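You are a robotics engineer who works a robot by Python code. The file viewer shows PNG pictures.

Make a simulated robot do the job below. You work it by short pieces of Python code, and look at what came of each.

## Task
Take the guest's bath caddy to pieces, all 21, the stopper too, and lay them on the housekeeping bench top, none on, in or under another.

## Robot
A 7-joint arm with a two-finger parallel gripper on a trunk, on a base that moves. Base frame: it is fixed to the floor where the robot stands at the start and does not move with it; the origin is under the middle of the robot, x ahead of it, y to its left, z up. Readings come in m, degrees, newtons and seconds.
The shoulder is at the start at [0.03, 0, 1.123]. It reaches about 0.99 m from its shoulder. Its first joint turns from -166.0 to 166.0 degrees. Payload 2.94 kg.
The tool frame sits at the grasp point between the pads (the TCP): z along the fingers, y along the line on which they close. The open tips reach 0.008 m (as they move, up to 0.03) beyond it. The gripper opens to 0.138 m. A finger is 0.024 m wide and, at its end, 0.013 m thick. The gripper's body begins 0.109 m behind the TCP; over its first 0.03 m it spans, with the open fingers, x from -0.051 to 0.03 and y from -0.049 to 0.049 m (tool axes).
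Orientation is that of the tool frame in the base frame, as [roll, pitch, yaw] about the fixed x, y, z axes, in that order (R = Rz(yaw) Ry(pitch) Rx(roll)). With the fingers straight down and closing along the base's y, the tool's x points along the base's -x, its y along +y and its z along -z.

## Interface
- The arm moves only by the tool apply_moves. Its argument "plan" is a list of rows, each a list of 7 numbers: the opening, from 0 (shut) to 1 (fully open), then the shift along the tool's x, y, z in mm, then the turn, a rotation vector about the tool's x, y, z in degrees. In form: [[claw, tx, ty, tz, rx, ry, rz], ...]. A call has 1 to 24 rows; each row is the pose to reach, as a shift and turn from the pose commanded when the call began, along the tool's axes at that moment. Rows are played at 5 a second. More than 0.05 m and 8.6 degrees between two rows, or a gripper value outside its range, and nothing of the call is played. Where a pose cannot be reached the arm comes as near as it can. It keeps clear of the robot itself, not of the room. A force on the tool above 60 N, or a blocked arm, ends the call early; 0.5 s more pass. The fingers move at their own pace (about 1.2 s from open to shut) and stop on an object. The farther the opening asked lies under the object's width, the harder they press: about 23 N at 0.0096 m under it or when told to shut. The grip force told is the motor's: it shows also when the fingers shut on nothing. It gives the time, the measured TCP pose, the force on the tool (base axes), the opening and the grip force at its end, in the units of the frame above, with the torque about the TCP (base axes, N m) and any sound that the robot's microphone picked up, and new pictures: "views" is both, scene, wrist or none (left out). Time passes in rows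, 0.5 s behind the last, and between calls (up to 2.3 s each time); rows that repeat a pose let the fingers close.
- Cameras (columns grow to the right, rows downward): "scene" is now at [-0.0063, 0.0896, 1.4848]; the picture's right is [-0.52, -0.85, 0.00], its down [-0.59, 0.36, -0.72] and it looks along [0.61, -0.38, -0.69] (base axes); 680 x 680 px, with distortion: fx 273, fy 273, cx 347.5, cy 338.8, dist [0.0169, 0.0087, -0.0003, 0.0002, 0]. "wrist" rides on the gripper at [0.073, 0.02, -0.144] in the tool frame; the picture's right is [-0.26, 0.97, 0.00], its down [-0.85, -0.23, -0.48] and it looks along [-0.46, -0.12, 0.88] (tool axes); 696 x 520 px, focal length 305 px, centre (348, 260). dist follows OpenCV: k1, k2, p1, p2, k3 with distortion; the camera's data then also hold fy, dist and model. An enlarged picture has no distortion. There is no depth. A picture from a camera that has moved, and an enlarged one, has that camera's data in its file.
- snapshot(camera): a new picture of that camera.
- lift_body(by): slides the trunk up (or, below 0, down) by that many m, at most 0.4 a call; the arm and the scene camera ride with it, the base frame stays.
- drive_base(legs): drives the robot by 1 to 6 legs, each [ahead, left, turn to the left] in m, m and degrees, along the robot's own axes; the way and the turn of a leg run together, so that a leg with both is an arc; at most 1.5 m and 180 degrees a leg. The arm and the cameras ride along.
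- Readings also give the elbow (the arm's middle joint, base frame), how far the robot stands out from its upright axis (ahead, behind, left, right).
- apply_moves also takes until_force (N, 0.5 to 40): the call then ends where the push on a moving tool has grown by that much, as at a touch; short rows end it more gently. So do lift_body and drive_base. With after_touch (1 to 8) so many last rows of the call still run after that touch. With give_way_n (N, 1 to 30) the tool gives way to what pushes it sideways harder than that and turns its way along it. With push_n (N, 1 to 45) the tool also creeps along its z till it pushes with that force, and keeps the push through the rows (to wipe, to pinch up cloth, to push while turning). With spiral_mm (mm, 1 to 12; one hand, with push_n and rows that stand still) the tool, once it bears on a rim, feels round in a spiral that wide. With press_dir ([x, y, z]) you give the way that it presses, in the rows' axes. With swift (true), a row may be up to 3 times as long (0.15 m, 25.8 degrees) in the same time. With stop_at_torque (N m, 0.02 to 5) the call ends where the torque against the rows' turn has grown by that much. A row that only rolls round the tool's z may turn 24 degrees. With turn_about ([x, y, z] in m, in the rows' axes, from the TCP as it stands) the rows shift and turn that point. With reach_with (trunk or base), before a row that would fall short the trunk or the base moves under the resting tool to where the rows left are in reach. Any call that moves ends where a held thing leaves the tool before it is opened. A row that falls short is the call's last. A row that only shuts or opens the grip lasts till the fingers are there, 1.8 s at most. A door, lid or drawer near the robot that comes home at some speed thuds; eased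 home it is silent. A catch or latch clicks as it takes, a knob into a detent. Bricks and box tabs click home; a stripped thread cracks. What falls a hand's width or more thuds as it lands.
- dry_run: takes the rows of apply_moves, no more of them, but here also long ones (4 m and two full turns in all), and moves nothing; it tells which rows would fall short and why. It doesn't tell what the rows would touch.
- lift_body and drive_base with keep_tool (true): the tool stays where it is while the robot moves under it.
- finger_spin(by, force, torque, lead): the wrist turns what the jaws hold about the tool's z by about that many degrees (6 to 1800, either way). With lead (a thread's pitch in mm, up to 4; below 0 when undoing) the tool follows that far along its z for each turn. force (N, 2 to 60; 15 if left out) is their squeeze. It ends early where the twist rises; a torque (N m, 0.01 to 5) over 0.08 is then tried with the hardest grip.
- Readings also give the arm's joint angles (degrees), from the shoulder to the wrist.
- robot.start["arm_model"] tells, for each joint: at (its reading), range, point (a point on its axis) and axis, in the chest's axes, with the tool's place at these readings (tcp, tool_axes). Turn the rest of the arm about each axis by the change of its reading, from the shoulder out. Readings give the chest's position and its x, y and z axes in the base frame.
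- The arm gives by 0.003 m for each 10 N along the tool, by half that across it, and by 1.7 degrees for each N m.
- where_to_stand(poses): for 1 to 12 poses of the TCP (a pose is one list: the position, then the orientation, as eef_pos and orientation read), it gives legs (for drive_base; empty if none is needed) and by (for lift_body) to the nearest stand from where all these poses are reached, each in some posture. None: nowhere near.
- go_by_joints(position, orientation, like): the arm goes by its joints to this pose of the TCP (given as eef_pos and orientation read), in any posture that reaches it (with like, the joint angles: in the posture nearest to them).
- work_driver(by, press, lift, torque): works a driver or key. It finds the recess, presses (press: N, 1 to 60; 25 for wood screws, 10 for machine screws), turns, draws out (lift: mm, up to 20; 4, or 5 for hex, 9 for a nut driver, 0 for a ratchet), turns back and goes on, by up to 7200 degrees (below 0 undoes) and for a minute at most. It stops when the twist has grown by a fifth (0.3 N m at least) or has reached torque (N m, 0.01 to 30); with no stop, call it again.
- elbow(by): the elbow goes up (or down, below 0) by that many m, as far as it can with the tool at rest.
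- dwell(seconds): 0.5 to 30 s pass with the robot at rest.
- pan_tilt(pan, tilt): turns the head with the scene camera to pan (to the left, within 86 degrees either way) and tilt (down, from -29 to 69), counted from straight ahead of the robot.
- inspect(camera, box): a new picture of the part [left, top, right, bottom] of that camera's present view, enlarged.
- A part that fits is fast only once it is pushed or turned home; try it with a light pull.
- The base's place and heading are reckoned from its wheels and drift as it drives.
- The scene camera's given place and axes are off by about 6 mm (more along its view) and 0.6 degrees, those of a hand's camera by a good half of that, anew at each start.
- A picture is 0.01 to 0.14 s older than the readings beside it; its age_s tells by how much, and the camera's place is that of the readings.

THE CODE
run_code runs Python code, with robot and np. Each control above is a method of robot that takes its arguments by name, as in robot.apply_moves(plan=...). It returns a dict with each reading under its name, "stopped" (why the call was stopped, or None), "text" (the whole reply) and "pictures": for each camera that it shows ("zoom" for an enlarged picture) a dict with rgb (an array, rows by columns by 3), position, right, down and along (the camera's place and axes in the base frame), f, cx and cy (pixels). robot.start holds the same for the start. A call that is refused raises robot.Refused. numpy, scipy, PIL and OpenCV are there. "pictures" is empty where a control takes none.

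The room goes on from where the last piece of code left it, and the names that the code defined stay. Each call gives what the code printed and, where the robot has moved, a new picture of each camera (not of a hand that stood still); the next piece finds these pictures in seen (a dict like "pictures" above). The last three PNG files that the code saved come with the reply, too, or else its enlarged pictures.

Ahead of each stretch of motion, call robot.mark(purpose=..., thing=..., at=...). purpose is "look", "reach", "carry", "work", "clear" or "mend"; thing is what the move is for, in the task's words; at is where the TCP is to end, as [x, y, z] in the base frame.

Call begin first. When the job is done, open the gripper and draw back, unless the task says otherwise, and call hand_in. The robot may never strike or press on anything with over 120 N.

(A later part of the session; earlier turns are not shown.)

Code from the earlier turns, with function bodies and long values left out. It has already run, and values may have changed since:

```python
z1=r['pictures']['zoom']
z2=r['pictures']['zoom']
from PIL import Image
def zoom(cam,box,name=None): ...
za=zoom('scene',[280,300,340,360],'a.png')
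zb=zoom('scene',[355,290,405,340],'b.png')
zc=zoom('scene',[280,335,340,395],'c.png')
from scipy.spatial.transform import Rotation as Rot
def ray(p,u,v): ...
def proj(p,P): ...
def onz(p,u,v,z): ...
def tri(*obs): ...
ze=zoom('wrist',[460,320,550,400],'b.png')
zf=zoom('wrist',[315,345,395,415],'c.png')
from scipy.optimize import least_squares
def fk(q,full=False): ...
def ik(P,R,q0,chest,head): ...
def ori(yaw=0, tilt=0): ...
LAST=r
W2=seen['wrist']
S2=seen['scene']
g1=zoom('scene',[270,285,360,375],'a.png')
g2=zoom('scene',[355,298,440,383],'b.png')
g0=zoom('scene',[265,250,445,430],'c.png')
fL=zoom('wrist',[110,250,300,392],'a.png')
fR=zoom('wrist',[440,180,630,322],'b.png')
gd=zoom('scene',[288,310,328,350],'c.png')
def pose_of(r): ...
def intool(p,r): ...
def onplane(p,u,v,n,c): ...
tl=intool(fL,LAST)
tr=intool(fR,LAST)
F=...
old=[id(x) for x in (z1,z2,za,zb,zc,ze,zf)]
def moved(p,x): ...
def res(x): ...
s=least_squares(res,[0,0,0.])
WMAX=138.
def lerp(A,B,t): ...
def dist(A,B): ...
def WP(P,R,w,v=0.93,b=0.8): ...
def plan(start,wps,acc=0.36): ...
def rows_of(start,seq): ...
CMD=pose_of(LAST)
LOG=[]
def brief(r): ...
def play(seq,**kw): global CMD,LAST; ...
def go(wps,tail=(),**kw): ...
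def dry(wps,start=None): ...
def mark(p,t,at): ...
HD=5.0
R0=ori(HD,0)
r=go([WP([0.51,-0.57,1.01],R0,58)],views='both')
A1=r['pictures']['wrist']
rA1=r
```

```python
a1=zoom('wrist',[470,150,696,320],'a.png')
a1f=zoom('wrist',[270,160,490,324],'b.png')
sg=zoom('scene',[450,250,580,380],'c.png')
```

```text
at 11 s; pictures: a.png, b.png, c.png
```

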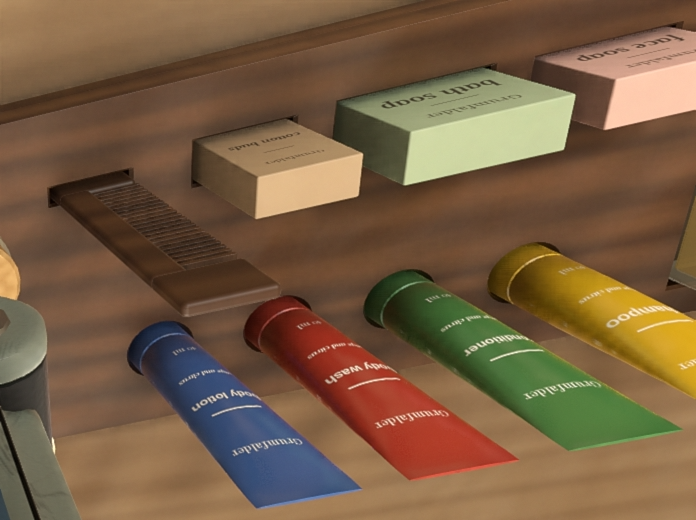

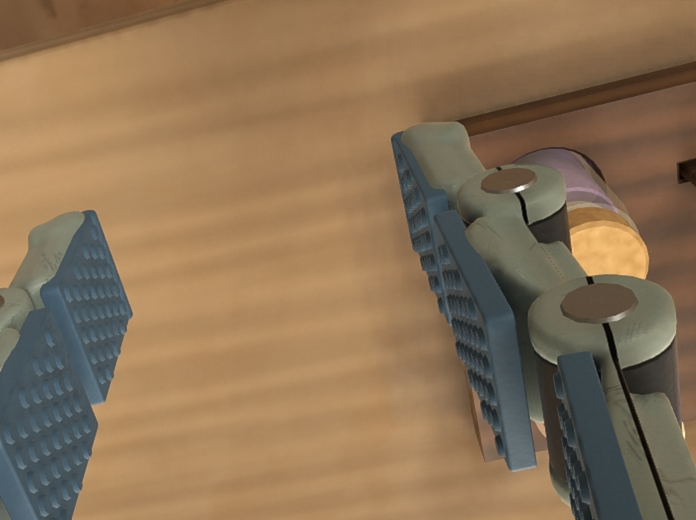

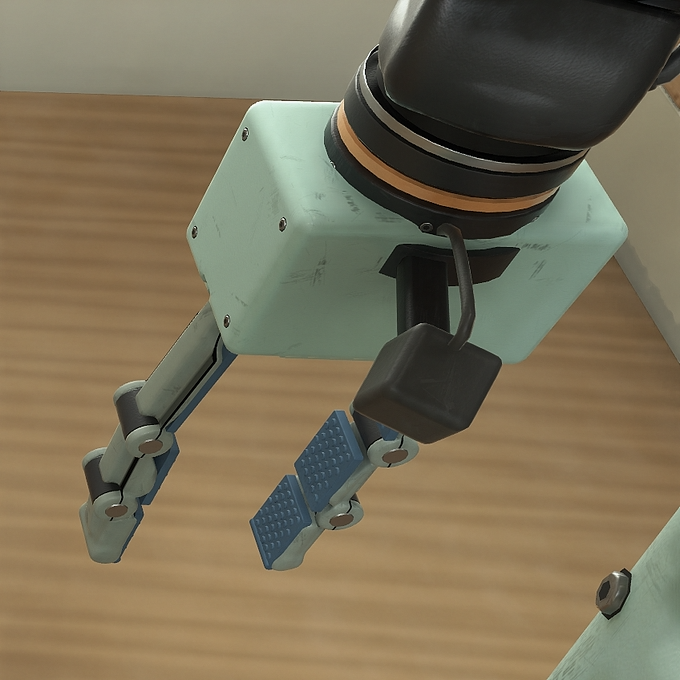

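```python
t=intool(a1f,rA1)
print({a:b for a,b in t.items() if a!='rgb'})
for uv in [(95,209),(133,315),(105,402),(60,283)]: print('L',uv,onplane(t,*uv,[0,1,0],-0.0289)*1000)
for uv in [(390,134),(426,198)]: print('R',uv,onplane(t,*uv,[0,1,0],0.0289)*1000)
print('knuckles',[onplane(t,*uv,[1,0,0],0.012)*1000 for uv in [(465,125),(508,180),(566,190),(598,302),(676,320)]])
F['bluR'].append((a1,258,508));F['bluL'].append((a1,363,489));F['redR'].append((a1,410,479));F['redL'].append((a1,520,459));F['grnR'].append((a1,569,450));F['grnL'].append((a1,683,430))
F['budFR'].append((a1,258,175));F['budFL'].append((a1,363,153));F['combR'].append((a1,186,310));F['combL'].append((a1,281,291))
F['faceFR']=[(z1,343,379),(g1,516,518),(a1,615,79)]
F['bathFR']=[(z1,431,325),(g2,58,457),(a1,411,131)]
F['bathFL']=[(z1,365,361),(g1,554,523),(a1,576,93)]
F['trayBR'].append((a1f,486,461))
for k in ['bluR','bluL','redR','redL','grnR','grnL','budFR','budFL','combR','combL','faceFR','bathFR','bathFL','trayBR']:
    v=F[k]; print(k,*tri(*[(moved(p,s.x),a,b) for p,a,b in v]),*tri(*[o for o in v if id(o[0]) not in old]))
```

```text
{'position': array([ 0.0723,  0.0181, -0.1438]), 'right': array([-0.2616,  0.9651,  0.    ]), 'down': array([-0.8489, -0.23  , -0.4756]), 'along': array([-0.459 , -0.1245,  0.8797]), 'f': 964.0, 'cx': 246.8, 'cy': 316.9, 'age_s': 0.106}
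L (95, 209) [ 11.8084 -28.9     30.9641]
L (133, 315) [-11.8913 -28.9     30.0075]
L (105, 402) [ -8.8722 -28.9     -6.5989]
L (60, 283) [ 13.6949 -28.9     -5.0437]
R (390, 134) [13.9205 28.9    24.2643]
R (426, 198) [ 19.8657  28.9    -21.7364]
knuckles [array([12.    , 42.1897, 24.3859]), array([12.    , 43.0538, -4.3048]), array([ 12.    ,  49.3759, -12.881 ]), array([ 12.    ,  43.758 , -44.9956]), array([ 12.    ,  49.8062, -52.2462])]
bluR [ 0.6702 -0.388   0.9051] [0.7 0.4 0.9] [ 0.6696 -0.3883  0.9062] [0.6 0.6]
bluL [ 0.6679 -0.3545  0.9049] [0.2 0.9 1.1] [ 0.6682 -0.3544  0.9048] [1. 1.]
redR [ 0.6671 -0.3394  0.9038] [0.9 0.4 1.3] [ 0.6674 -0.3393  0.9041] [0.8 0.8]
redL [ 0.6642 -0.306   0.9042] [0.9 0.9 1.5] [ 0.6654 -0.3053  0.9035] [1.1 1.1]
grnR [ 0.6636 -0.2909  0.9033] [1.4 0.7 1.8] [ 0.6647 -0.2903  0.9031] [1.1 1.1]
grnL [ 0.6614 -0.2571  0.9029] [1.5 1.1 2.3] [ 0.6627 -0.2563  0.9025] [1.6 1.6]
budFR [ 0.576  -0.3653  0.8416] [1.3 1.4 2.8] [ 0.5766 -0.365   0.8417] [2.1 2.1]
budFL [ 0.5737 -0.3304  0.8415] [1.5 2.5 3.1] [ 0.5759 -0.3287  0.8385] [2.5 2.5]
combR [ 0.588  -0.4193  0.9048] [1.  0.7 1.8] [ 0.5883 -0.4192  0.9052] [1.3 1.3]
combL [ 0.5868 -0.3915  0.9035] [1.  1.2 2.1] [ 0.5878 -0.391   0.9029] [1.6 1.6]
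faceFR [ 0.5674 -0.2442  0.8306] [3.7 1.3 2.7] [ 0.5681 -0.2448  0.8331] [0.9 0.9]
bathFR [ 0.5701 -0.3135  0.8382] [1.5 2.  3. ] [ 0.5719 -0.3122  0.8363] [2.3 2.3]
bathFL [ 0.5668 -0.2604  0.8361] [2.  1.7 3.4] [ 0.5685 -0.259   0.8347] [2.4 2.4]
trayBR [ 0.704  -0.5032  0.8163] [0.7 0.7] [ 0.704  -0.5032  0.8163] [0.7 0.7]
at 11 s; pictures: none, as the robot has not moved
```

```python
def tip(w): return (30-(65-np.sqrt(65**2-((w-40)/2)**2)))/1000
RJ=ori(40,0)
r=go([WP([0.585,-0.480,0.97],RJ,58),WP([0.592,-0.472,0.925],RJ,58,v=0.5)],views='both')
A2=r['pictures']['wrist']; rA2=r
print(proj(A2,[0.591,-0.472,0.865]))
a2=zoom('wrist',[265,120,425,240],'a.png')
```

```text
9 rows t 12.9 P [ 0.5917 -0.4711  0.9242] err [-0.3  0.9 -0.8] [-0.3  0.  -0.3] F [-0.1, 0.1, 0.1] w 0.0577 g 0.0 q [-12  24 -17 117  10  41 -48] stop None ["joints allow a turn about the tool's z of: [260.0, -190.0]"]
[349.9596 211.9979]
at 13 s; pictures: scene, wrist, a.png
```

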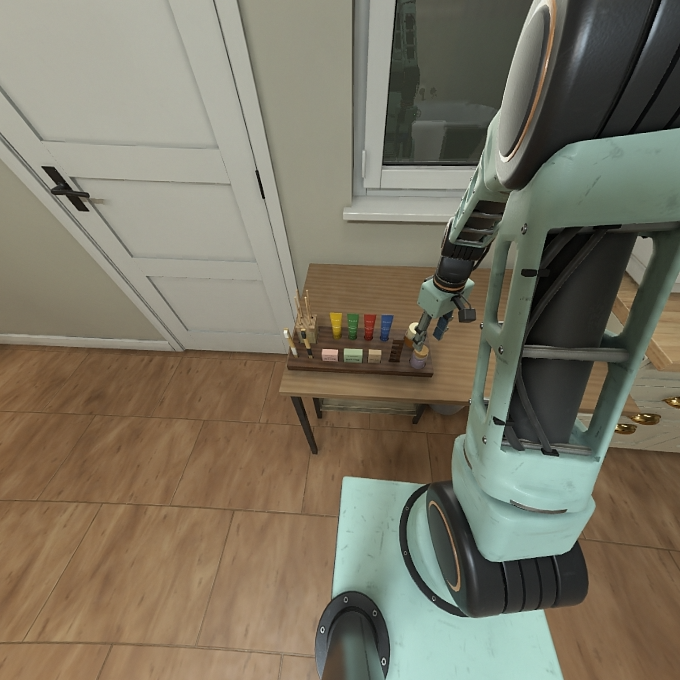

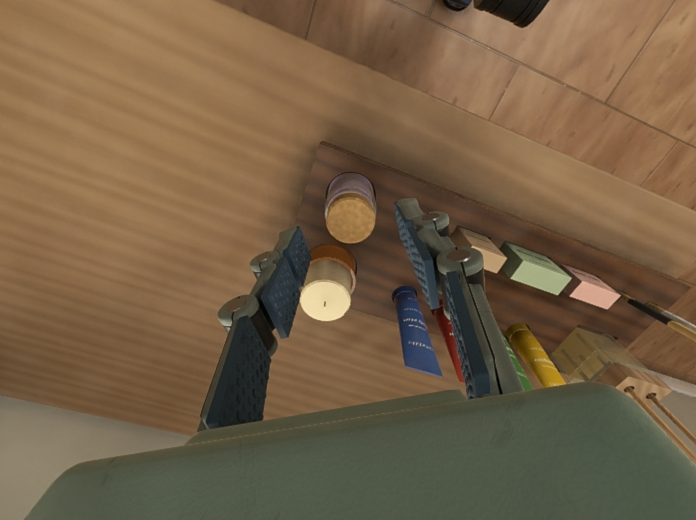

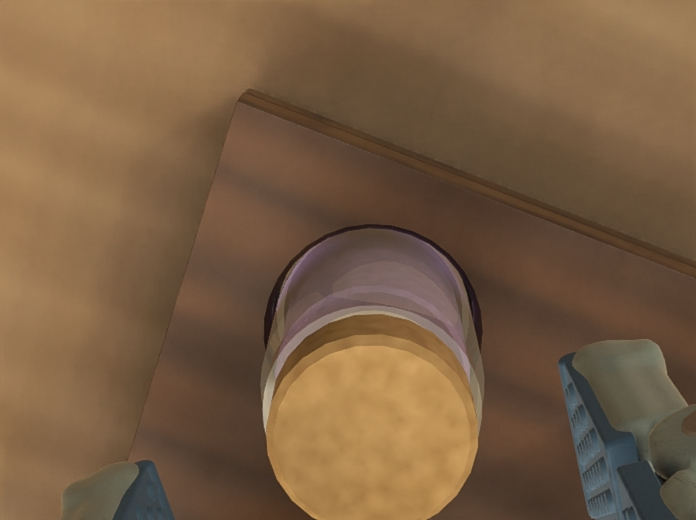

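```python
a2b=zoom('wrist',[270,185,470,385],'a.png')
a2c=zoom('wrist',[470,220,696,410],'b.png')
sg2=zoom('scene',[395,300,465,370],'c.png')
print(a2b['rgb'].shape,a2c['rgb'].shape)
```

```text
(520, 696, 3) (520, 696, 3)
at 13 s; pictures: a.png, b.png, c.png
```

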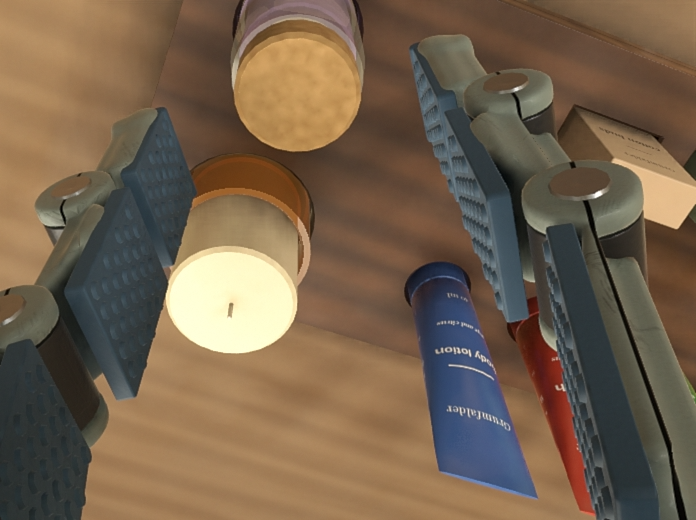

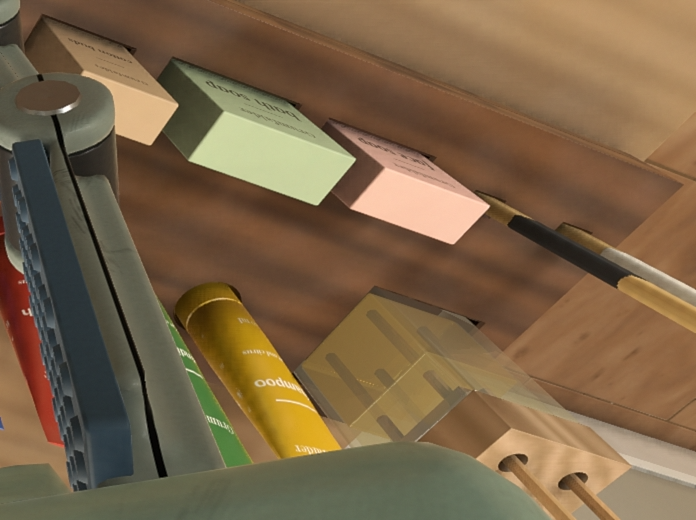

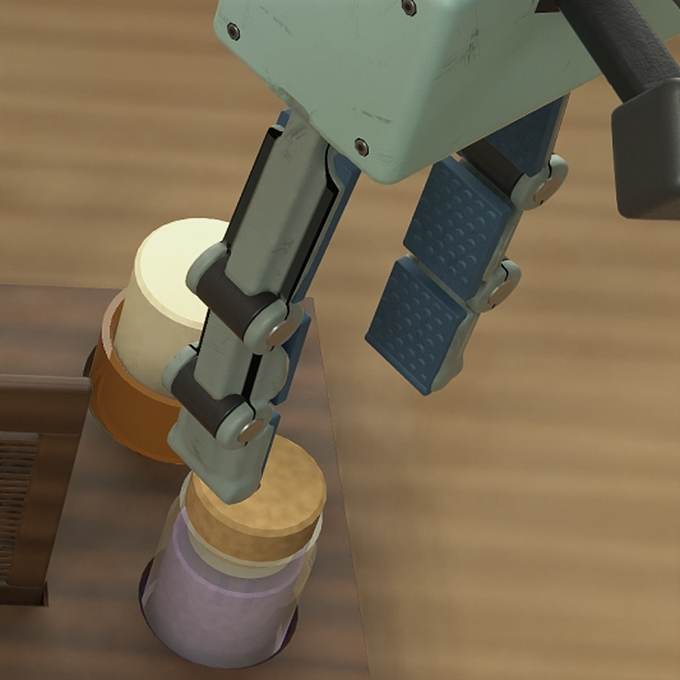

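```python
F['trayFR'].append((a2,238,101)); F['stopper'].append((a2b,298,94)); F['wick'].append((a2b,231,305))
F['bluR'].append((a2b,440,472)); F['bluL'].append((a2b,538,498)); F['redR'].append((a2b,572,511))
F['budFL'].append((a2c,179,105)); F['bathFR'].append((a2c,221,119)); F['bathFL'].append((a2c,356,159))
F['faceFR']=[(za,691,541)][:0]+[(g1,516,518),(a1,615,79),(a2c,386,166)]
F['faceFL']=[(g1,390,513),(a2c,490,207),(za,555,604)]
F['bathFR']=[o for o in F['bathFR'] if o[0] is not z1]; F['bathFL']=[o for o in F['bathFL'] if o[0] is not z1]
F['faceBR']=[(g1,514,487),(a1,605,130),(a2c,351,207),(ze,10,284),(za,653,503)]
F['faceBL']=[(g1,394,483),(a2c,453,245),(ze,161,250),(za,524,569)]
F['bathBR']=[(g2,60,410),(a1,405,186),(a2c,186,161)]
F['bathBL']=[(g1,558,479),(a1,565,151),(a2c,318,206)]
F['budBL']=[(g2,110,411),(a1,359,197),(a2c,150,146),(zb,42,567)]
F['budBR']=[(g2,209,414),(a1,255,220),(zb,149,515)]
F['trayFL'].append((a2c,686,184)); F['difFR'].append((a2c,511,428)); F['difFL'].append((a2c,630,466))
F['holeFR']=[(gd,375,250),(a2c,513,462),(za,295,415),(ze,377,454)]
F['holeFL']=[(gd,223,244),(a2c,573,481),(za,212,456)]
F['sockdifFR']=[(gd,492,568),(a2c,377,287),(zc,393,201),(ze,219,241)]
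F['sockdifFL']=[(gd,183,555),(a2c,483,322),(zc,223,284),(ze,407,198)]
F['trayFRlow']=[(g2,613,633),(a2,247,89),(zf,81,117)]
F['trayFLlow']=[(g1,136,641),(zc,318,547),(z2,592,145)]
F['tabR']=[(A1,34,247),(W2,250,298),(S2,640,412)]
GRP={}
def grp(name,cam,*ps):
    for p in ps: GRP[id(p)]=(name,cam)
grp('s0','scene',z1,za,zb,zc); grp('w0','wrist',z2,ze,zf); grp('s2','scene',S2,g0,g1,g2,gd); grp('w2','wrist',W2,fL,fR)
grp('wA1','wrist',A1,a1,a1f); grp('wA2','wrist',A2,a2,a2b,a2c); grp('sA1','scene',sg); grp('sA2','scene',sg2)
def adj(p,e):
    B=np.stack([p['right'],p['down'],p['along']],1); q=dict(p)
    q['position']=p['position']+B@e[:3]/1000
    B2=B@Rot.from_rotvec(np.radians(e[3:6])).as_matrix(); q['right'],q['down'],q['along']=B2.T
    return q
def toolpt(r,p):
    P,R=pose_of(r); return P+R@np.array(p)/1000
r2={'eef_pos':[0.3034,-0.7882,1.1145],'orientation':[180.0,0.0,-176.9]}
KN=[(sg,250,521,rA1,[-12,-28.9,29.4]),(sg,267,570,rA1,[12,-28.9,29.4]),(sg2,365,338,rA2,[-12,-28.9,29.4]),(sg2,427,395,rA2,[12,-28.9,29.4]),
 (a1f,95,209,rA1,[12,-28.9,29.4]),(a1f,133,315,rA1,[-12,-28.9,29.4]),(a1f,390,134,rA1,[12,28.9,29.4]),
 (a2,153,459,rA2,[12,-28.9,29.4]),(a2,558,356,rA2,[12,28.9,29.4]),
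 (fL,430,24,r2,[12,-68.8,7.7]),(fL,496,148,r2,[-12,-68.8,7.7]),(fR,132,56,r2,[12,68.8,7.7]),(fR,142,210,r2,[-12,68.8,7.7])]
def solveBA():
    global GN,X
    GN=sorted(set(v[0] for v in GRP.values()))
    def resid(x):
        cache={}
        def C(p):
            if id(p) not in cache: cache[id(p)]=cal(p,x)
            return cache[id(p)]
        o=[]
        for k,v in F.items():
            if len(v)<2: continue
            ob=[(C(p),a,b) for p,a,b in v]; P,_=tri(*ob)
            for p,a,b in ob: o+=list((proj(p,P)-[a,b])/1.5)
        for p,a,b,r,t in KN: o+=list((proj(C(p),toolpt(r,t))-[a,b])/3)
        o+=list(x[:3]/[6,6,9])+list(x[3:6]/0.6)+list(x[6:9]/3.5)+list(x[9:12]/0.35)+list(x[12:15]/[30,30,1])
        o+=list((x[15:].reshape(-1,6)/[.5,.5,.5,.08,.08,.08]).ravel())
        return np.array(o)
    sol=least_squares(resid,np.zeros(15+6*len(GN)),loss='soft_l1',max_nfev=25); X=sol.x
    print('scene',X[:6],'wrist',X[6:12],'old',X[12:15],'rms',np.sqrt(np.mean(sol.fun**2)))
def cal(p,x=None,cam=None):
    x=X if x is None else x
    g=GRP.get(id(p)); cam=cam or (g[1] if g else ('scene' if p['position'][2]>1.38 and p['position'][0]<0.25 else 'wrist'))
    q=adj(p,x[:6] if cam=='scene' else x[6:12])
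    if g and g[0] in GN:
        i=GN.index(g[0]); q=adj(q,x[15+6*i:21+6*i])
        if g[0] in('s0','w0'):
            R=Rot.from_euler('z',x[14],degrees=True).as_matrix(); c=np.array([0.6,-0.3,0])
            q['position']=R@(q['position']-c)+c+[x[12]/1000,x[13]/1000,0]
            for k in('right','down','along'): q[k]=R@q[k]
    return q
solveBA()
PTS={}
for k,v in F.items():
    if len(v)>1:
        PTS[k],e=tri(*[(cal(p),a,b) for p,a,b in v]); print(k,PTS[k],e)
```

```text
scene [-1.1123 -0.3351  2.5867  0.0448 -0.5863  0.2223] wrist [ 0.7776 -0.293   0.6778  0.0139 -0.2801 -0.3946] old [ 1.1362 -5.3246 -0.2613] rms 0.6749340110432767
trayFL [ 0.5346 -0.0843  0.7847] [0.3 0.2 0.5 0.3]
trayFR [ 0.5698 -0.5121  0.7842] [0.2 0.2 0.1]
trayBR [ 0.7275 -0.4996  0.7858] [0. 0.]
stopper [ 0.6024 -0.4664  0.8481] [0.3 0.  0.6 0.6]
wick [ 0.6839 -0.4542  0.8437] [0.1 0.3 0.3]
faceFL [ 0.5714 -0.1847  0.8164] [2.1 0.9 1.2]
faceFR [ 0.5734 -0.2347  0.8197] [2.3 1.3 1. ]
reedFL [ 0.6405 -0.1116  0.9673] [0.1 0.1]
reedFR [ 0.6423 -0.1394  0.9674] [0. 0.]
reedBL [ 0.6679 -0.1091  0.9673] [0.1 0.1]
reedBR [ 0.6704 -0.137   0.9673] [0.1 0.1]
difFL [ 0.6254 -0.0984  0.8576] [0.  0.1 0. ]
difFR [ 0.6295 -0.1542  0.8582] [0.3 0.1 0.2 0.2]
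difBR [ 0.6856 -0.1496  0.8571] [0.1 0.1]
yelL [ 0.6668 -0.1962  0.8908] [0.2 0.2]
yelR [ 0.6703 -0.2308  0.89  ] [0.1 0.1]
grnL [ 0.671  -0.246   0.8907] [0.1 0.2 0.2]
grnR [ 0.6737 -0.2804  0.8907] [0.2 0.2 0. ]
redL [ 0.6745 -0.296   0.8914] [0.3 0.3 0.2]
redR [ 0.6791 -0.3304  0.8896] [0.3 0.4 1.2 1.4]
bluL [ 0.6789 -0.3457  0.8912] [0.7 0.5 0.1 0.4]
bluR [ 0.6818 -0.38    0.891 ] [0.2 0.2 0.1 0.1]
brW [ 0.5534 -0.1058  0.9386] [0.2 0.2]
brB [ 0.557  -0.1505  0.939 ] [0.2 0.2]
combL [ 0.5959 -0.3834  0.8892] [0.1 0.2 0.2]
combR [ 0.5975 -0.4121  0.8898] [0.2 0.3 0.1]
budFL [ 0.5821 -0.3208  0.826 ] [1.1 1.3 0.4 0.2]
budFR [ 0.5848 -0.3565  0.8255] [0.4 0.2 0.4]
bathFR [ 0.5799 -0.3022  0.8211] [0.9 1.1 1.8]
bathFL [ 0.5744 -0.2489  0.8212] [0.2 0.2 0. ]
faceBR [ 0.5921 -0.23    0.8161] [0.6 0.4 0.3 0.3 0.7]
faceBL [ 0.5886 -0.1834  0.816 ] [0.3 0.3 0.5 0.6]
bathBR [ 0.5997 -0.3012  0.8217] [0.2 0.3 0.3]
bathBL [ 0.5952 -0.2472  0.8218] [0.2 0.4 0.3]
budBL [ 0.599  -0.3195  0.8258] [0.3 0.3 0.1 0.2]
budBR [ 0.6021 -0.3553  0.8255] [0.3 0.2 0.4]
holeFR [ 0.6421 -0.1391  0.858 ] [0.2 0.2 0.1 0.1]
holeFL [ 0.6398 -0.1112  0.858 ] [0.2 0.1 0.3]
sockdifFR [ 0.6271 -0.1561  0.7842] [0.7 0.8 0.6 0.3]
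sockdifFL [ 0.6231 -0.0966  0.7836] [0.3 0.3 0.3 0.2]
trayFRlow [ 0.5703 -0.5122  0.7605] [0.2 0.2 0.2]
trayFLlow [ 0.536  -0.0836  0.7603] [0.3 0.1 0.3]
tabR [ 0.5446 -1.0469  0.7566] [3.9 3.5 0.5]
at 13 s; pictures: none, as the robot has not moved
```

```python
from PIL import ImageDraw
def circ(c,r,z,n=48): 
    a=np.linspace(0,2*np.pi,n); return np.stack([c[0]+r*np.cos(a),c[1]+r*np.sin(a),np.full(n,z)],1)
def over(p,lines,name):
    im=Image.fromarray(p['rgb']).copy(); d=ImageDraw.Draw(im); c=cal(p)
    for l in lines: d.line([tuple(x) for x in proj(c,np.array(l))],fill=(255,0,0),width=1)
    im.save(name)
def fitcirc(obs,x0):
    cs=[(cal(p),pts) for p,pts in obs]
    def f(x):
        return [ (np.linalg.norm(onz(c,u,v,x[2])[:2]-x[:2])-x[3])*1000 for c,pts in cs for u,v in pts]
    s=least_squares(f,x0); return s.x,np.abs(s.fun).max().round(2)
print('stopper',fitcirc([(g2,[(479,410),(533,371),(589,418),(535,459)]),(a2b,[(234,92),(298,151),(361,92),(298,32)]),(zb,[(413,315),(484,269),(554,318),(484,360)])],[0.602,-0.466,0.848,0.018]))
print('jar socket',fitcirc([(g2,[(434,510),(500,566),(566,520),(545,553),(452,547)]),(a2,[(372,224),(264,325),(482,320),(300,254),(450,255)]),(zb,[(378,475),(470,541),(410,523)])],[0.602,-0.466,0.785,0.022]))
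print('jar rim',fitcirc([(g2,[(585,445),(530,483),(470,428)]),(a2,[(372,307),(262,410),(483,410),(300,334),(445,332)]),(zb,[(405,350),(480,398),(553,355)])],[0.602,-0.466,0.835,0.02]))
print('candle',fitcirc([(g2,[(429,240),(492,196),(555,245),(492,290)]),(a2b,[(166,298),(232,246),(297,300),(232,353)]),(zb,[(191,188),(272,141),(353,190),(272,238)])],[0.684,-0.454,0.843,0.02]))
print('cup rim',fitcirc([(g2,[(402,295),(478,353),(551,305)]),(a2b,[(240,187),(311,250),(290,207)]),(zb,[(168,280),(361,285),(230,331)])],[0.684,-0.454,0.81,0.026]))
print('cup socket',fitcirc([(g2,[(389,320),(543,345),(440,391)]),(a2b,[(248,154),(315,215)]),(zb,[(159,347),(362,347),(230,406)])],[0.684,-0.454,0.785,0.028]))
print('blue socket',fitcirc([(g2,[(196,320),(270,323),(233,349)]),(a2b,[(404,290),(470,283),(437,261)]),(a1,[(126,355),(165,320),(192,335)])],[0.68,-0.363,0.785,0.014]))
```

```text
stopper (array([ 0.6028, -0.4667,  0.8459,  0.0192]), np.float64(1.0))
jar socket (array([ 0.6023, -0.4663,  0.7846,  0.0241]), np.float64(1.03))
jar rim (array([ 0.6026, -0.4666,  0.8331,  0.0204]), np.float64(0.94))
candle (array([ 0.6836, -0.4539,  0.8426,  0.0232]), np.float64(0.52))
cup rim (array([ 0.6837, -0.4538,  0.811 ,  0.0284]), np.float64(0.66))
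cup socket (array([ 0.6839, -0.454 ,  0.785 ,  0.0303]), np.float64(0.23))
blue socket (array([ 0.6807, -0.3629,  0.7829,  0.0145]), np.float64(0.28))
at 13 s; pictures: none, as the robot has not moved
```

```python
ZT=0.760
J=np.array([0.6026,-0.4666])
mark('reach','stopper',[*J,0.867])
r=go([WP([*J,0.867],RJ,54,v=0.4)],tail=[30])
mark('work','stopper',[*J,0.895])
r=go([WP([*J,0.895],RJ,30,v=0.2)],views='both')
z=zoom('scene',[390,320,450,380],'a.png')
```

```text
6 rows t 15.4 P [ 0.6016 -0.4674  0.8672] err [-1.  -0.8  0.2] [-0.3  0.  -0.3] F [-0.5, 0.3, -0.3] w 0.037 g 13.6 q [-11  32 -15 116  14  34 -51] stop None ["joints allow a turn about the tool's z of: [270.0, -190.0]"]
4 rows t 16.6 P [ 0.6025 -0.4655  0.8951] err [-0.1  1.1  0.1] [-0.2  0.1 -0.1] F [-0.1, 0.5, -1.2] w 0.037 g 13.5 q [-12  28 -17 116  12  38 -50] stop None ["joints allow a turn about the tool's z of: [260.0, -190.0]"]
at 17 s; pictures: scene, wrist, a.png
```

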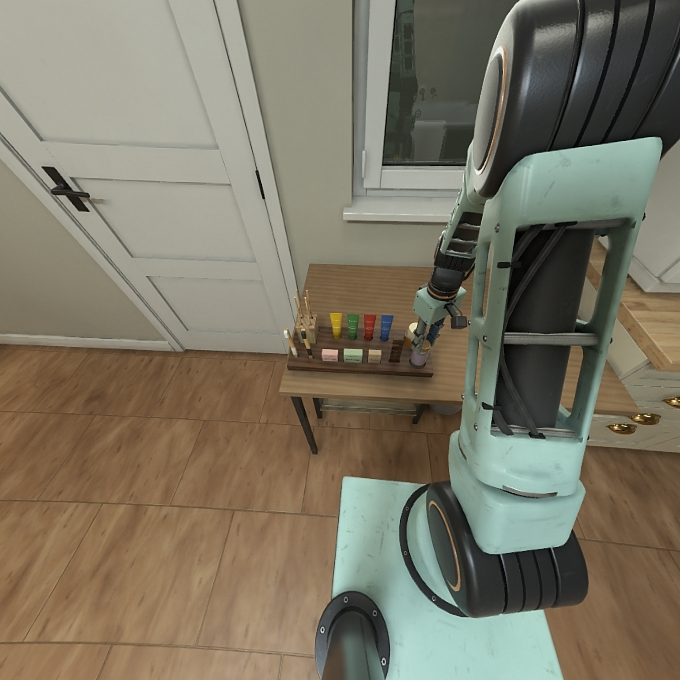

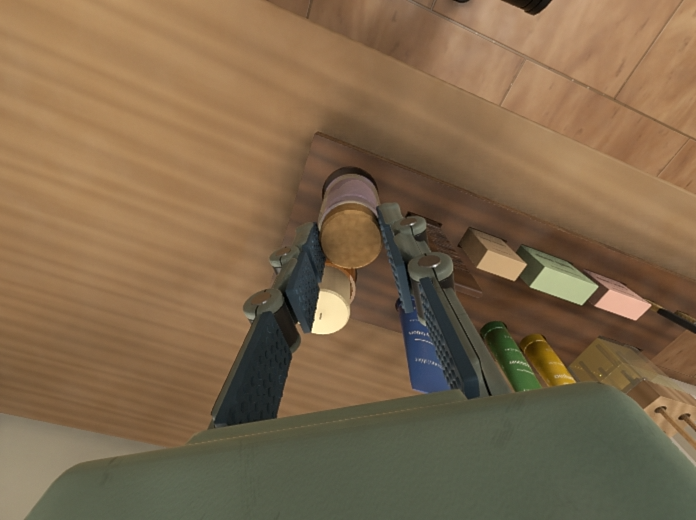

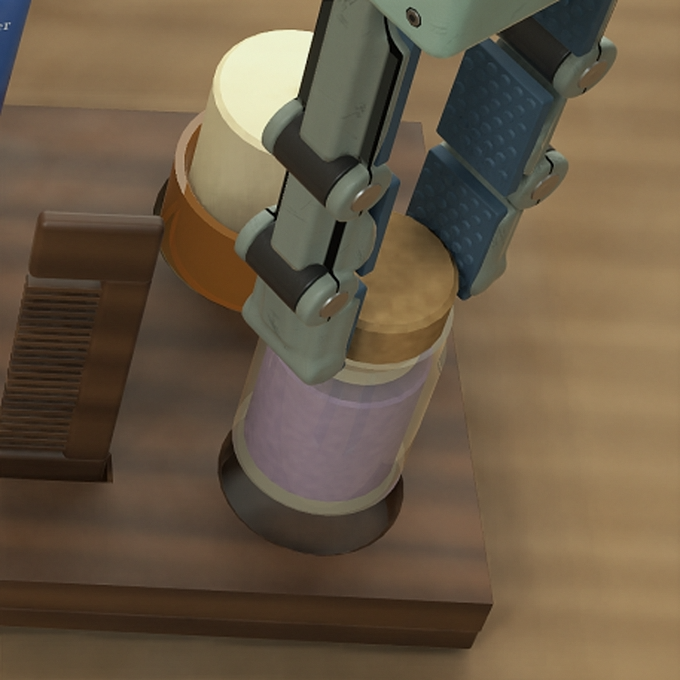

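```python
h1=zoom('wrist',[300,160,410,275],'a.png')
h2=zoom('scene',[406,337,438,369],'b.png')
im=Image.fromarray(zb['rgb']).crop((370,250,580,550)).resize((840,1200),Image.LANCZOS)
im2=Image.fromarray(zf['rgb']).crop((150,160,360,460)).rotate(180).resize((840,1200),Image.LANCZOS)
o=Image.new('RGB',(1680,1200)); o.paste(im,(0,0)); o.paste(im2,(840,0)); o.save('c.png')
print(LAST['text'])
```

```text
time_s: 16.6
eef_pos: [0.6025, -0.4655, 0.8951]
orientation: [-179.9, -0.2, -140.1]
ft_force: [-0.1, 0.5, -1.2]
wrist_torque: [0.0, 0.01, -0.03]
width: 0.037
gripper_force: 13.5
joint angles: [-11.9, 28.4, -16.6, 115.8, 12.5, 37.5, -49.6]
elbow: [0.3649, -0.4306, 1.4242]
joints allow a turn about the tool's z of: [260.0, -190.0]
trunk travel left (down, up): [-0.343, 0.11]
robot x, y, heading: [0.1422, -0.4737, 3.1]
stands out: [0.515, 0.283, 0.283, 0.283]
chest position: [0.1402, -0.4749, 1.1237]
chest axes: [[0.9985, 0.0543, 0.0], [-0.0543, 0.9985, 0.0], [0.0, 0.0, 1.0]]
head pan, tilt: [5.0, 52.1]
at 17 s; pictures: a.png, b.png, c.png
```

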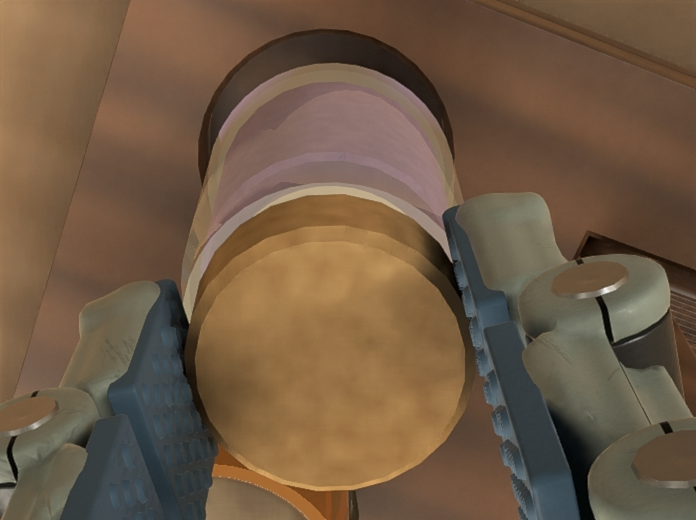

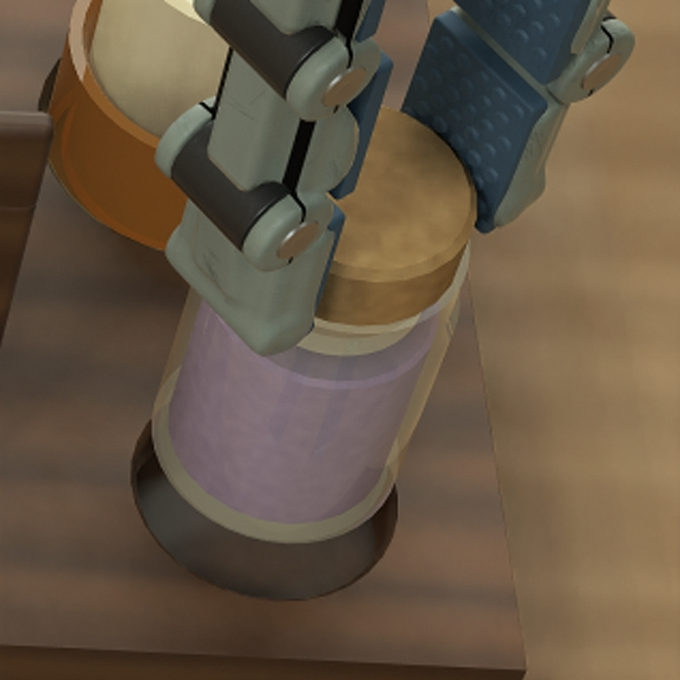

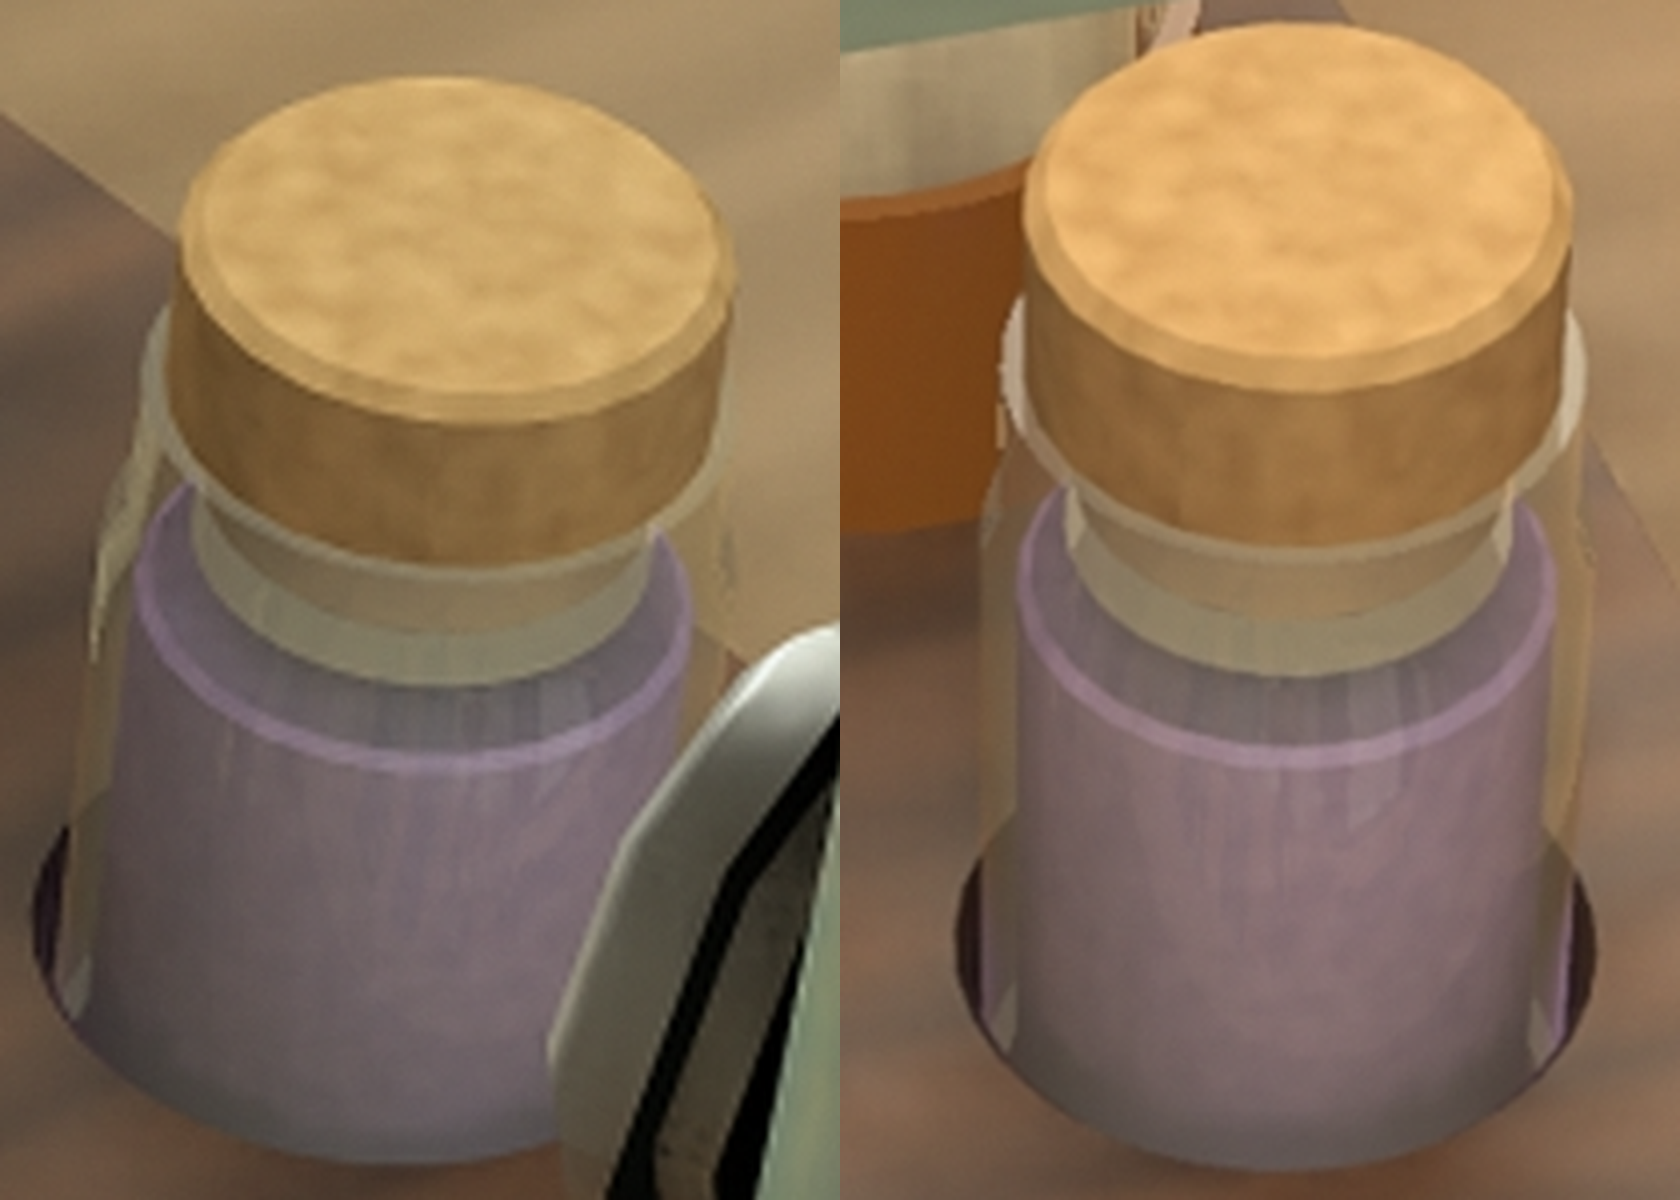

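```python
TH=4.65
U=np.array([np.cos(np.radians(TH)),np.sin(np.radians(TH)),0]); V=np.array([-U[1],U[0],0]); Z=np.array([0,0,1.])
R0=ori(TH,0)
Pj=np.array([*J,0.8672])
mark('mend','stopper',Pj)
r=go([WP(Pj+Z*0.02,R0,24,b=(0.8,0.1)),WP(Pj,R0,24,v=0.15)])
mark('work','stopper',Pj-V*0.006)
r=play([((Pj-V*d,R0),24) for d in (0.002,0.0035,0.005,0.006,0.006,0.006)],views='both')
print(r['text'])
h3=zoom('scene',[400,330,450,380],'a.png')
```

```text
11 rows t 19.0 P [ 0.604  -0.4654  0.8686] err [1.4 1.2 1.4] [-0.   0.1  0.1] F [-0.5, 0.3, -1.6] w 0.037 g 22.4 q [-16  33 -22 116  21  35 -22] stop None ["joints allow a turn about the tool's z of: [230.0, -220.0]"]
6 rows t 20.3 P [ 0.6041 -0.4712  0.8697] err [1.  1.4 2.5] [0.1 0.2 0.1] F [0.8, 0.9, 0.1] w 0.037 g 21.9 q [-16  33 -22 116  21  36 -22] stop None ['mean force: [-0.06, 0.97, 0.91]', "joints allow a turn about the tool's z of: [230.0, -220.0]", 'heard: pop']
time_s: 20.3
eef_pos: [0.6041, -0.4712, 0.8697]
orientation: [179.9, -0.2, -175.2]
ft_force: [0.8, 0.9, 0.1]
mean force: [-0.06, 0.97, 0.91]
wrist_torque: [0.08, 0.01, 0.02]
width: 0.037
gripper_force: 21.9
joint angles: [-15.7, 32.9, -22.4, 115.7, 20.9, 35.5, -22.5]
elbow: [0.3836, -0.4139, 1.4055]
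joints allow a turn about the tool's z of: [230.0, -220.0]
trunk travel left (down, up): [-0.343, 0.11]
robot x, y, heading: [0.1422, -0.4737, 3.1]
stands out: [0.516, 0.283, 0.283, 0.283]
chest position: [0.1402, -0.4748, 1.1237]
chest axes: [[0.9985, 0.0543, 0.0001], [-0.0543, 0.9985, -0.0001], [-0.0001, 0.0001, 1.0]]
head pan, tilt: [5.0, 52.1]
heard: pop
at 20 s; pictures: scene, wrist, a.png
```

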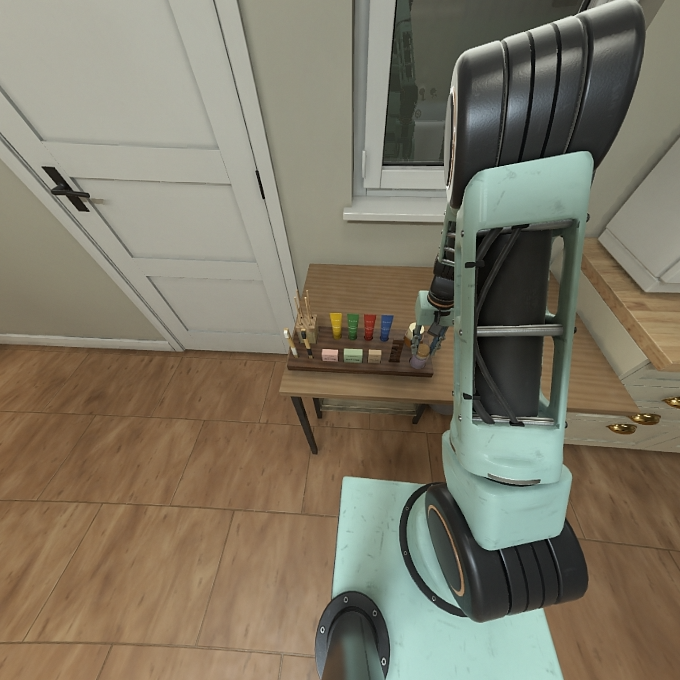

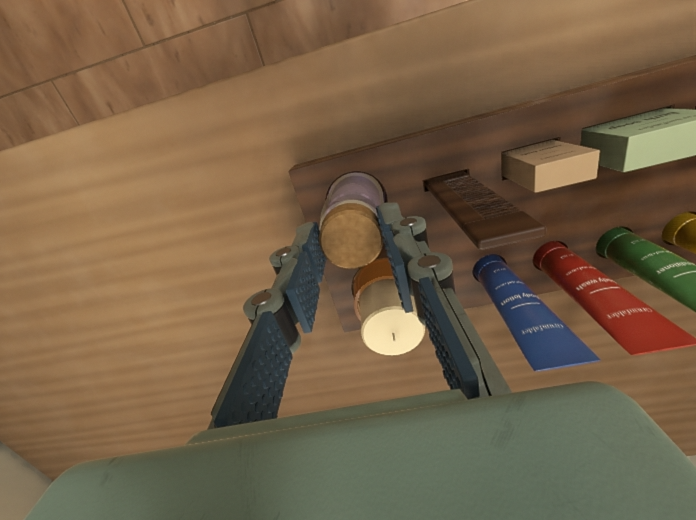

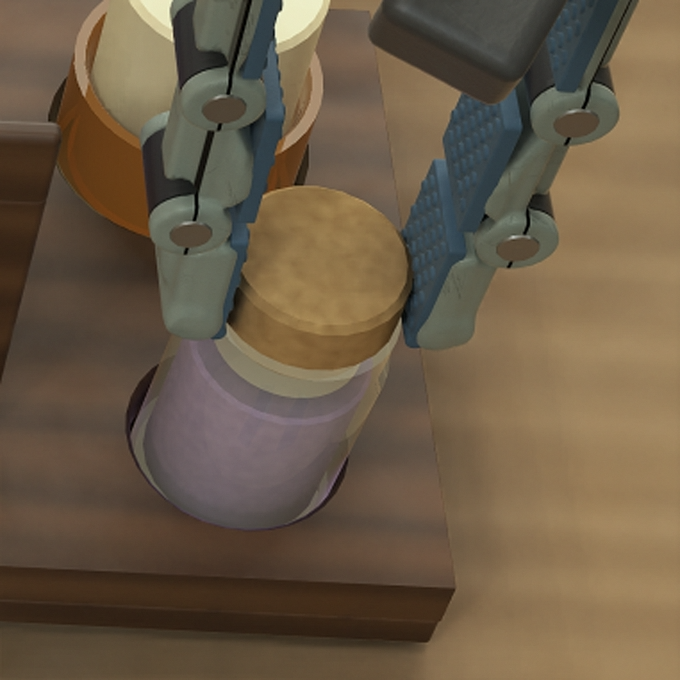

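```python
mark('work','stopper',Pj+Z*0.024)
r=go([WP(Pj-V*0.0012+Z*0.003,R0,24,v=0.07,b=0.03),WP(Pj-V*0.001+Z*0.024,R0,24,v=0.2)],views='both')
h3=zoom('scene',[395,320,455,380],'a.png')
```

```text
5 rows t 21.8 P [ 0.6035 -0.4684  0.8917] err [ 0.8 -0.8  0.5] [-0.1  0.2  0.2] F [0.1, 0.0, 0.8] w 0.037 g 22.2 q [-18  30 -25 115  20  39 -21] stop None ["joints allow a turn about the tool's z of: [230.0, -220.0]"]
at 22 s; pictures: scene, wrist, a.png
```

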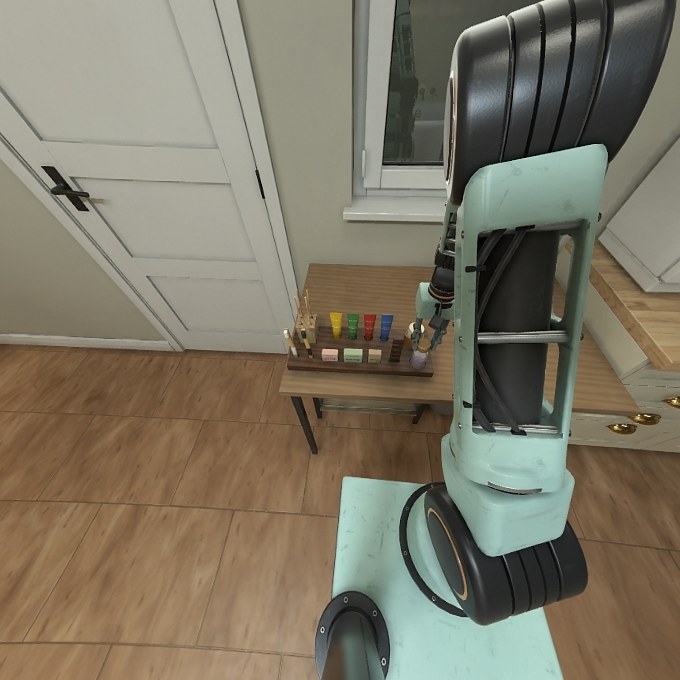

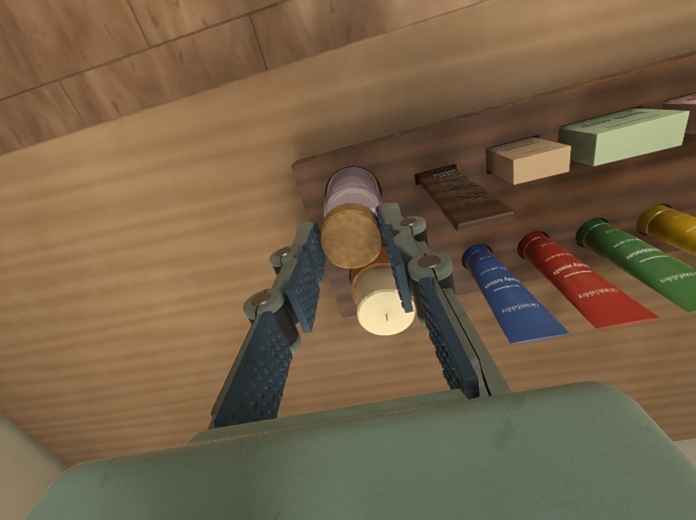

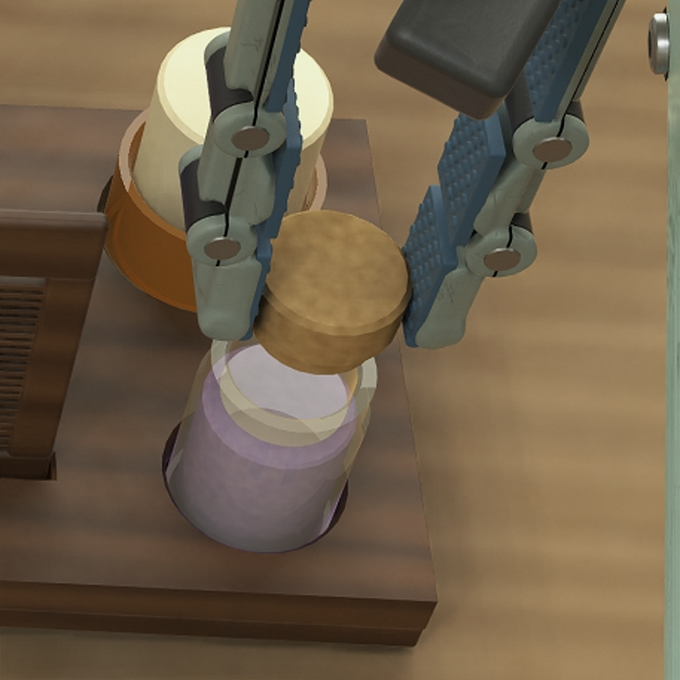

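```python
O=np.array([0.5698,-0.5121,0])
def T(u,v,z): return O+U*u+V*v+Z*z
def uv(P): P=np.array(P); return np.array([(P-O)@U,(P-O)@V,P[2]])
def nearedge_z(p,u,v,c,rad):
    o,d=ray(cal(p),u,v); a=d[:2]@d[:2]; b=2*d[:2]@(o[:2]-c); cc=(o[:2]-c)@(o[:2]-c)-rad**2
    return (o+d*(-b-np.sqrt(b*b-4*a*cc))/(2*a))[2]
zp=[nearedge_z(zb,477.5,408,J,0.014),nearedge_z(zf,360-(1290-840)/4,460-618/4,J,0.014)]
print('plug bottom',zp,'head bottom',nearedge_z(zb,480,391.5,J,0.019))
def fixcmd(n=14,apply=True):
    # my book-kept command against the measured poses: one rigid offset
    global CMD,LOG
    L=[(c,pose_of(r)) for c,r in LOG[-n:] if not r['stopped']]
    c0=np.mean([c[0] for c,_ in L],0)
    def f(x):
        R=Rot.from_rotvec(np.radians(x[3:])).as_matrix(); o=[]
        for c,m in L: o+=list((R@(c[0]-c0)+c0+x[:3]/1000-m[0])*1000/0.7)+list(np.degrees(Rot.from_matrix(R@c[1]@m[1].T).as_rotvec())/0.15)
        return o
    x=least_squares(f,np.zeros(6)).x; print('cmd offset',x.round(2))
    if apply:
        R=Rot.from_rotvec(np.radians(x[3:])).as_matrix(); g=lambda c:(R@(c[0]-c0)+c0+x[:3]/1000,R@c[1])
        CMD=g(CMD); LOG=[(g(c),r) for c,r in LOG]
fixcmd()
zpl=0.867-np.mean(zp)+ZT
Pp=T(0.01,-0.135,zpl); print(Pp)
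mark('carry','stopper',Pp)
r=go([WP(T(0.01,-0.135,0.895),R0,24,b=1.3),WP(Pp,R0,24,v=0.6)],views='both')
```

```text
plug bottom [np.float64(0.8239851005571143), np.float64(0.8243303582006226)] head bottom 0.8339596311183741
cmd offset [ 0.25  0.37  0.71 -0.14  0.08 -0.06]
[ 0.5907 -0.6458  0.8028]
9 rows t 24.0 P [ 0.5891 -0.6464  0.8021] err [-1.6 -0.6 -0.7] [ 0.2 -0.1  0.4] F [0.4, 0.2, -0.5] w 0.037 g 22.3 q [ 10  43 -19 111  28  30 -50] stop None ["joints allow a turn about the tool's z of: [250.0, -200.0]"]
at 24 s; pictures: scene, wrist
```

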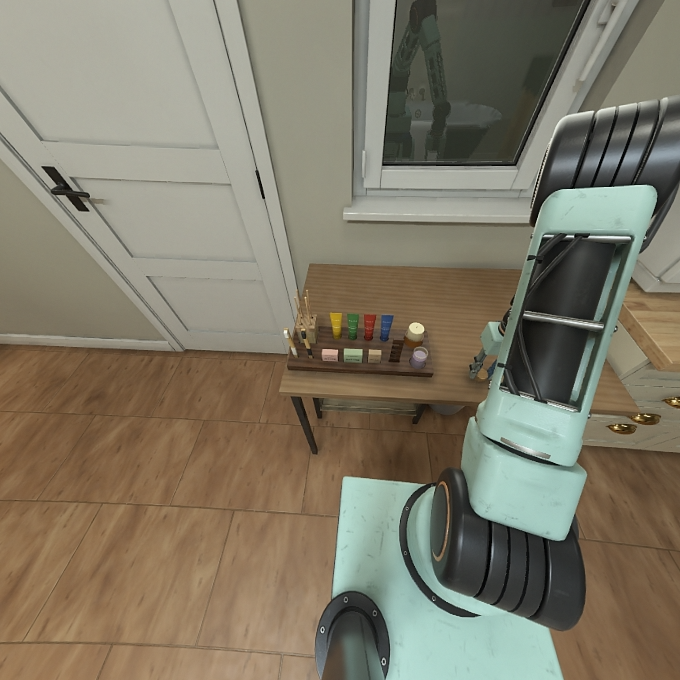

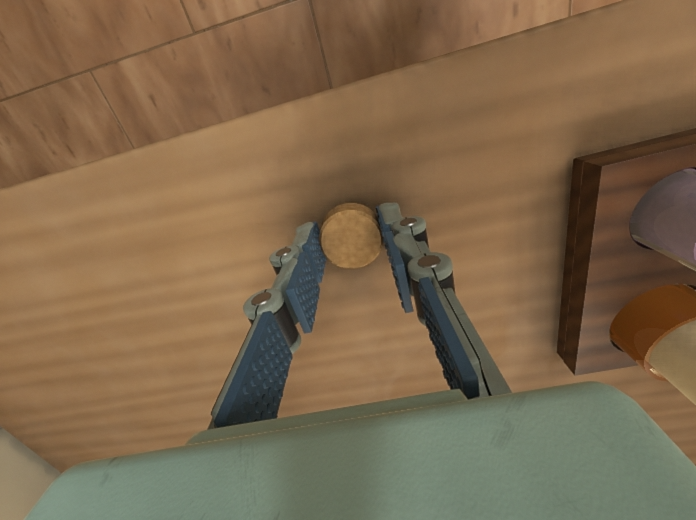

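```python
t1=zoom('wrist',[540,140,696,257],'a.png'); t2=zoom('wrist',[540,270,696,387],'b.png')
rT=LAST
r=play([((Pp-Z*d/1000,R0),24) for d in (0.6,1.2,1.8,2.4,3.0,3.6,4.2)],until_force=2.0)
print(r['text'])
```

```text
7 rows t 25.6 P [ 0.5902 -0.6465  0.7993] err [-0.5 -0.7  0.7] [ 0.2 -0.1  0.4] F [-0.4, 0.7, 0.3] w 0.037 g 22.7 q [ 10  44 -19 111  28  30 -50] stop stopped in row 6: the force on the tool changed by as much as was asked; the commanded pose now lies on the row's line, as far along as the tool got ["joints allow a turn about the tool's z of: [250.0, -200.0]", "stopped in row 6: the force on the tool changed by as much as was asked; the commanded pose now lies on the row's line, as far along as the tool got"]
time_s: 25.6
eef_pos: [0.5902, -0.6465, 0.7993]
orientation: [179.8, 0.1, -175.0]
ft_force: [-0.4, 0.7, 0.3]
wrist_torque: [-0.01, 0.03, 0.01]
width: 0.037
gripper_force: 22.7
joint angles: [10.0, 43.7, -19.1, 111.2, 27.8, 29.7, -50.4]
elbow: [0.4385, -0.5153, 1.3616]
joints allow a turn about the tool's z of: [250.0, -200.0]
trunk travel left (down, up): [-0.344, 0.11]
robot x, y, heading: [0.1422, -0.4737, 3.1]
stands out: [0.493, 0.283, 0.283, 0.283]
chest position: [0.1391, -0.4738, 1.1229]
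chest axes: [[0.9985, 0.0543, 0.0], [-0.0543, 0.9985, 0.0], [0.0, 0.0, 1.0]]
head pan, tilt: [5.0, 52.1]
stopped in row 6: the force on the tool changed by as much as was asked; the commanded pose now lies on the row's line, as far along as the tool got
at 26 s; pictures: scene, wrist, a.png, b.png
```

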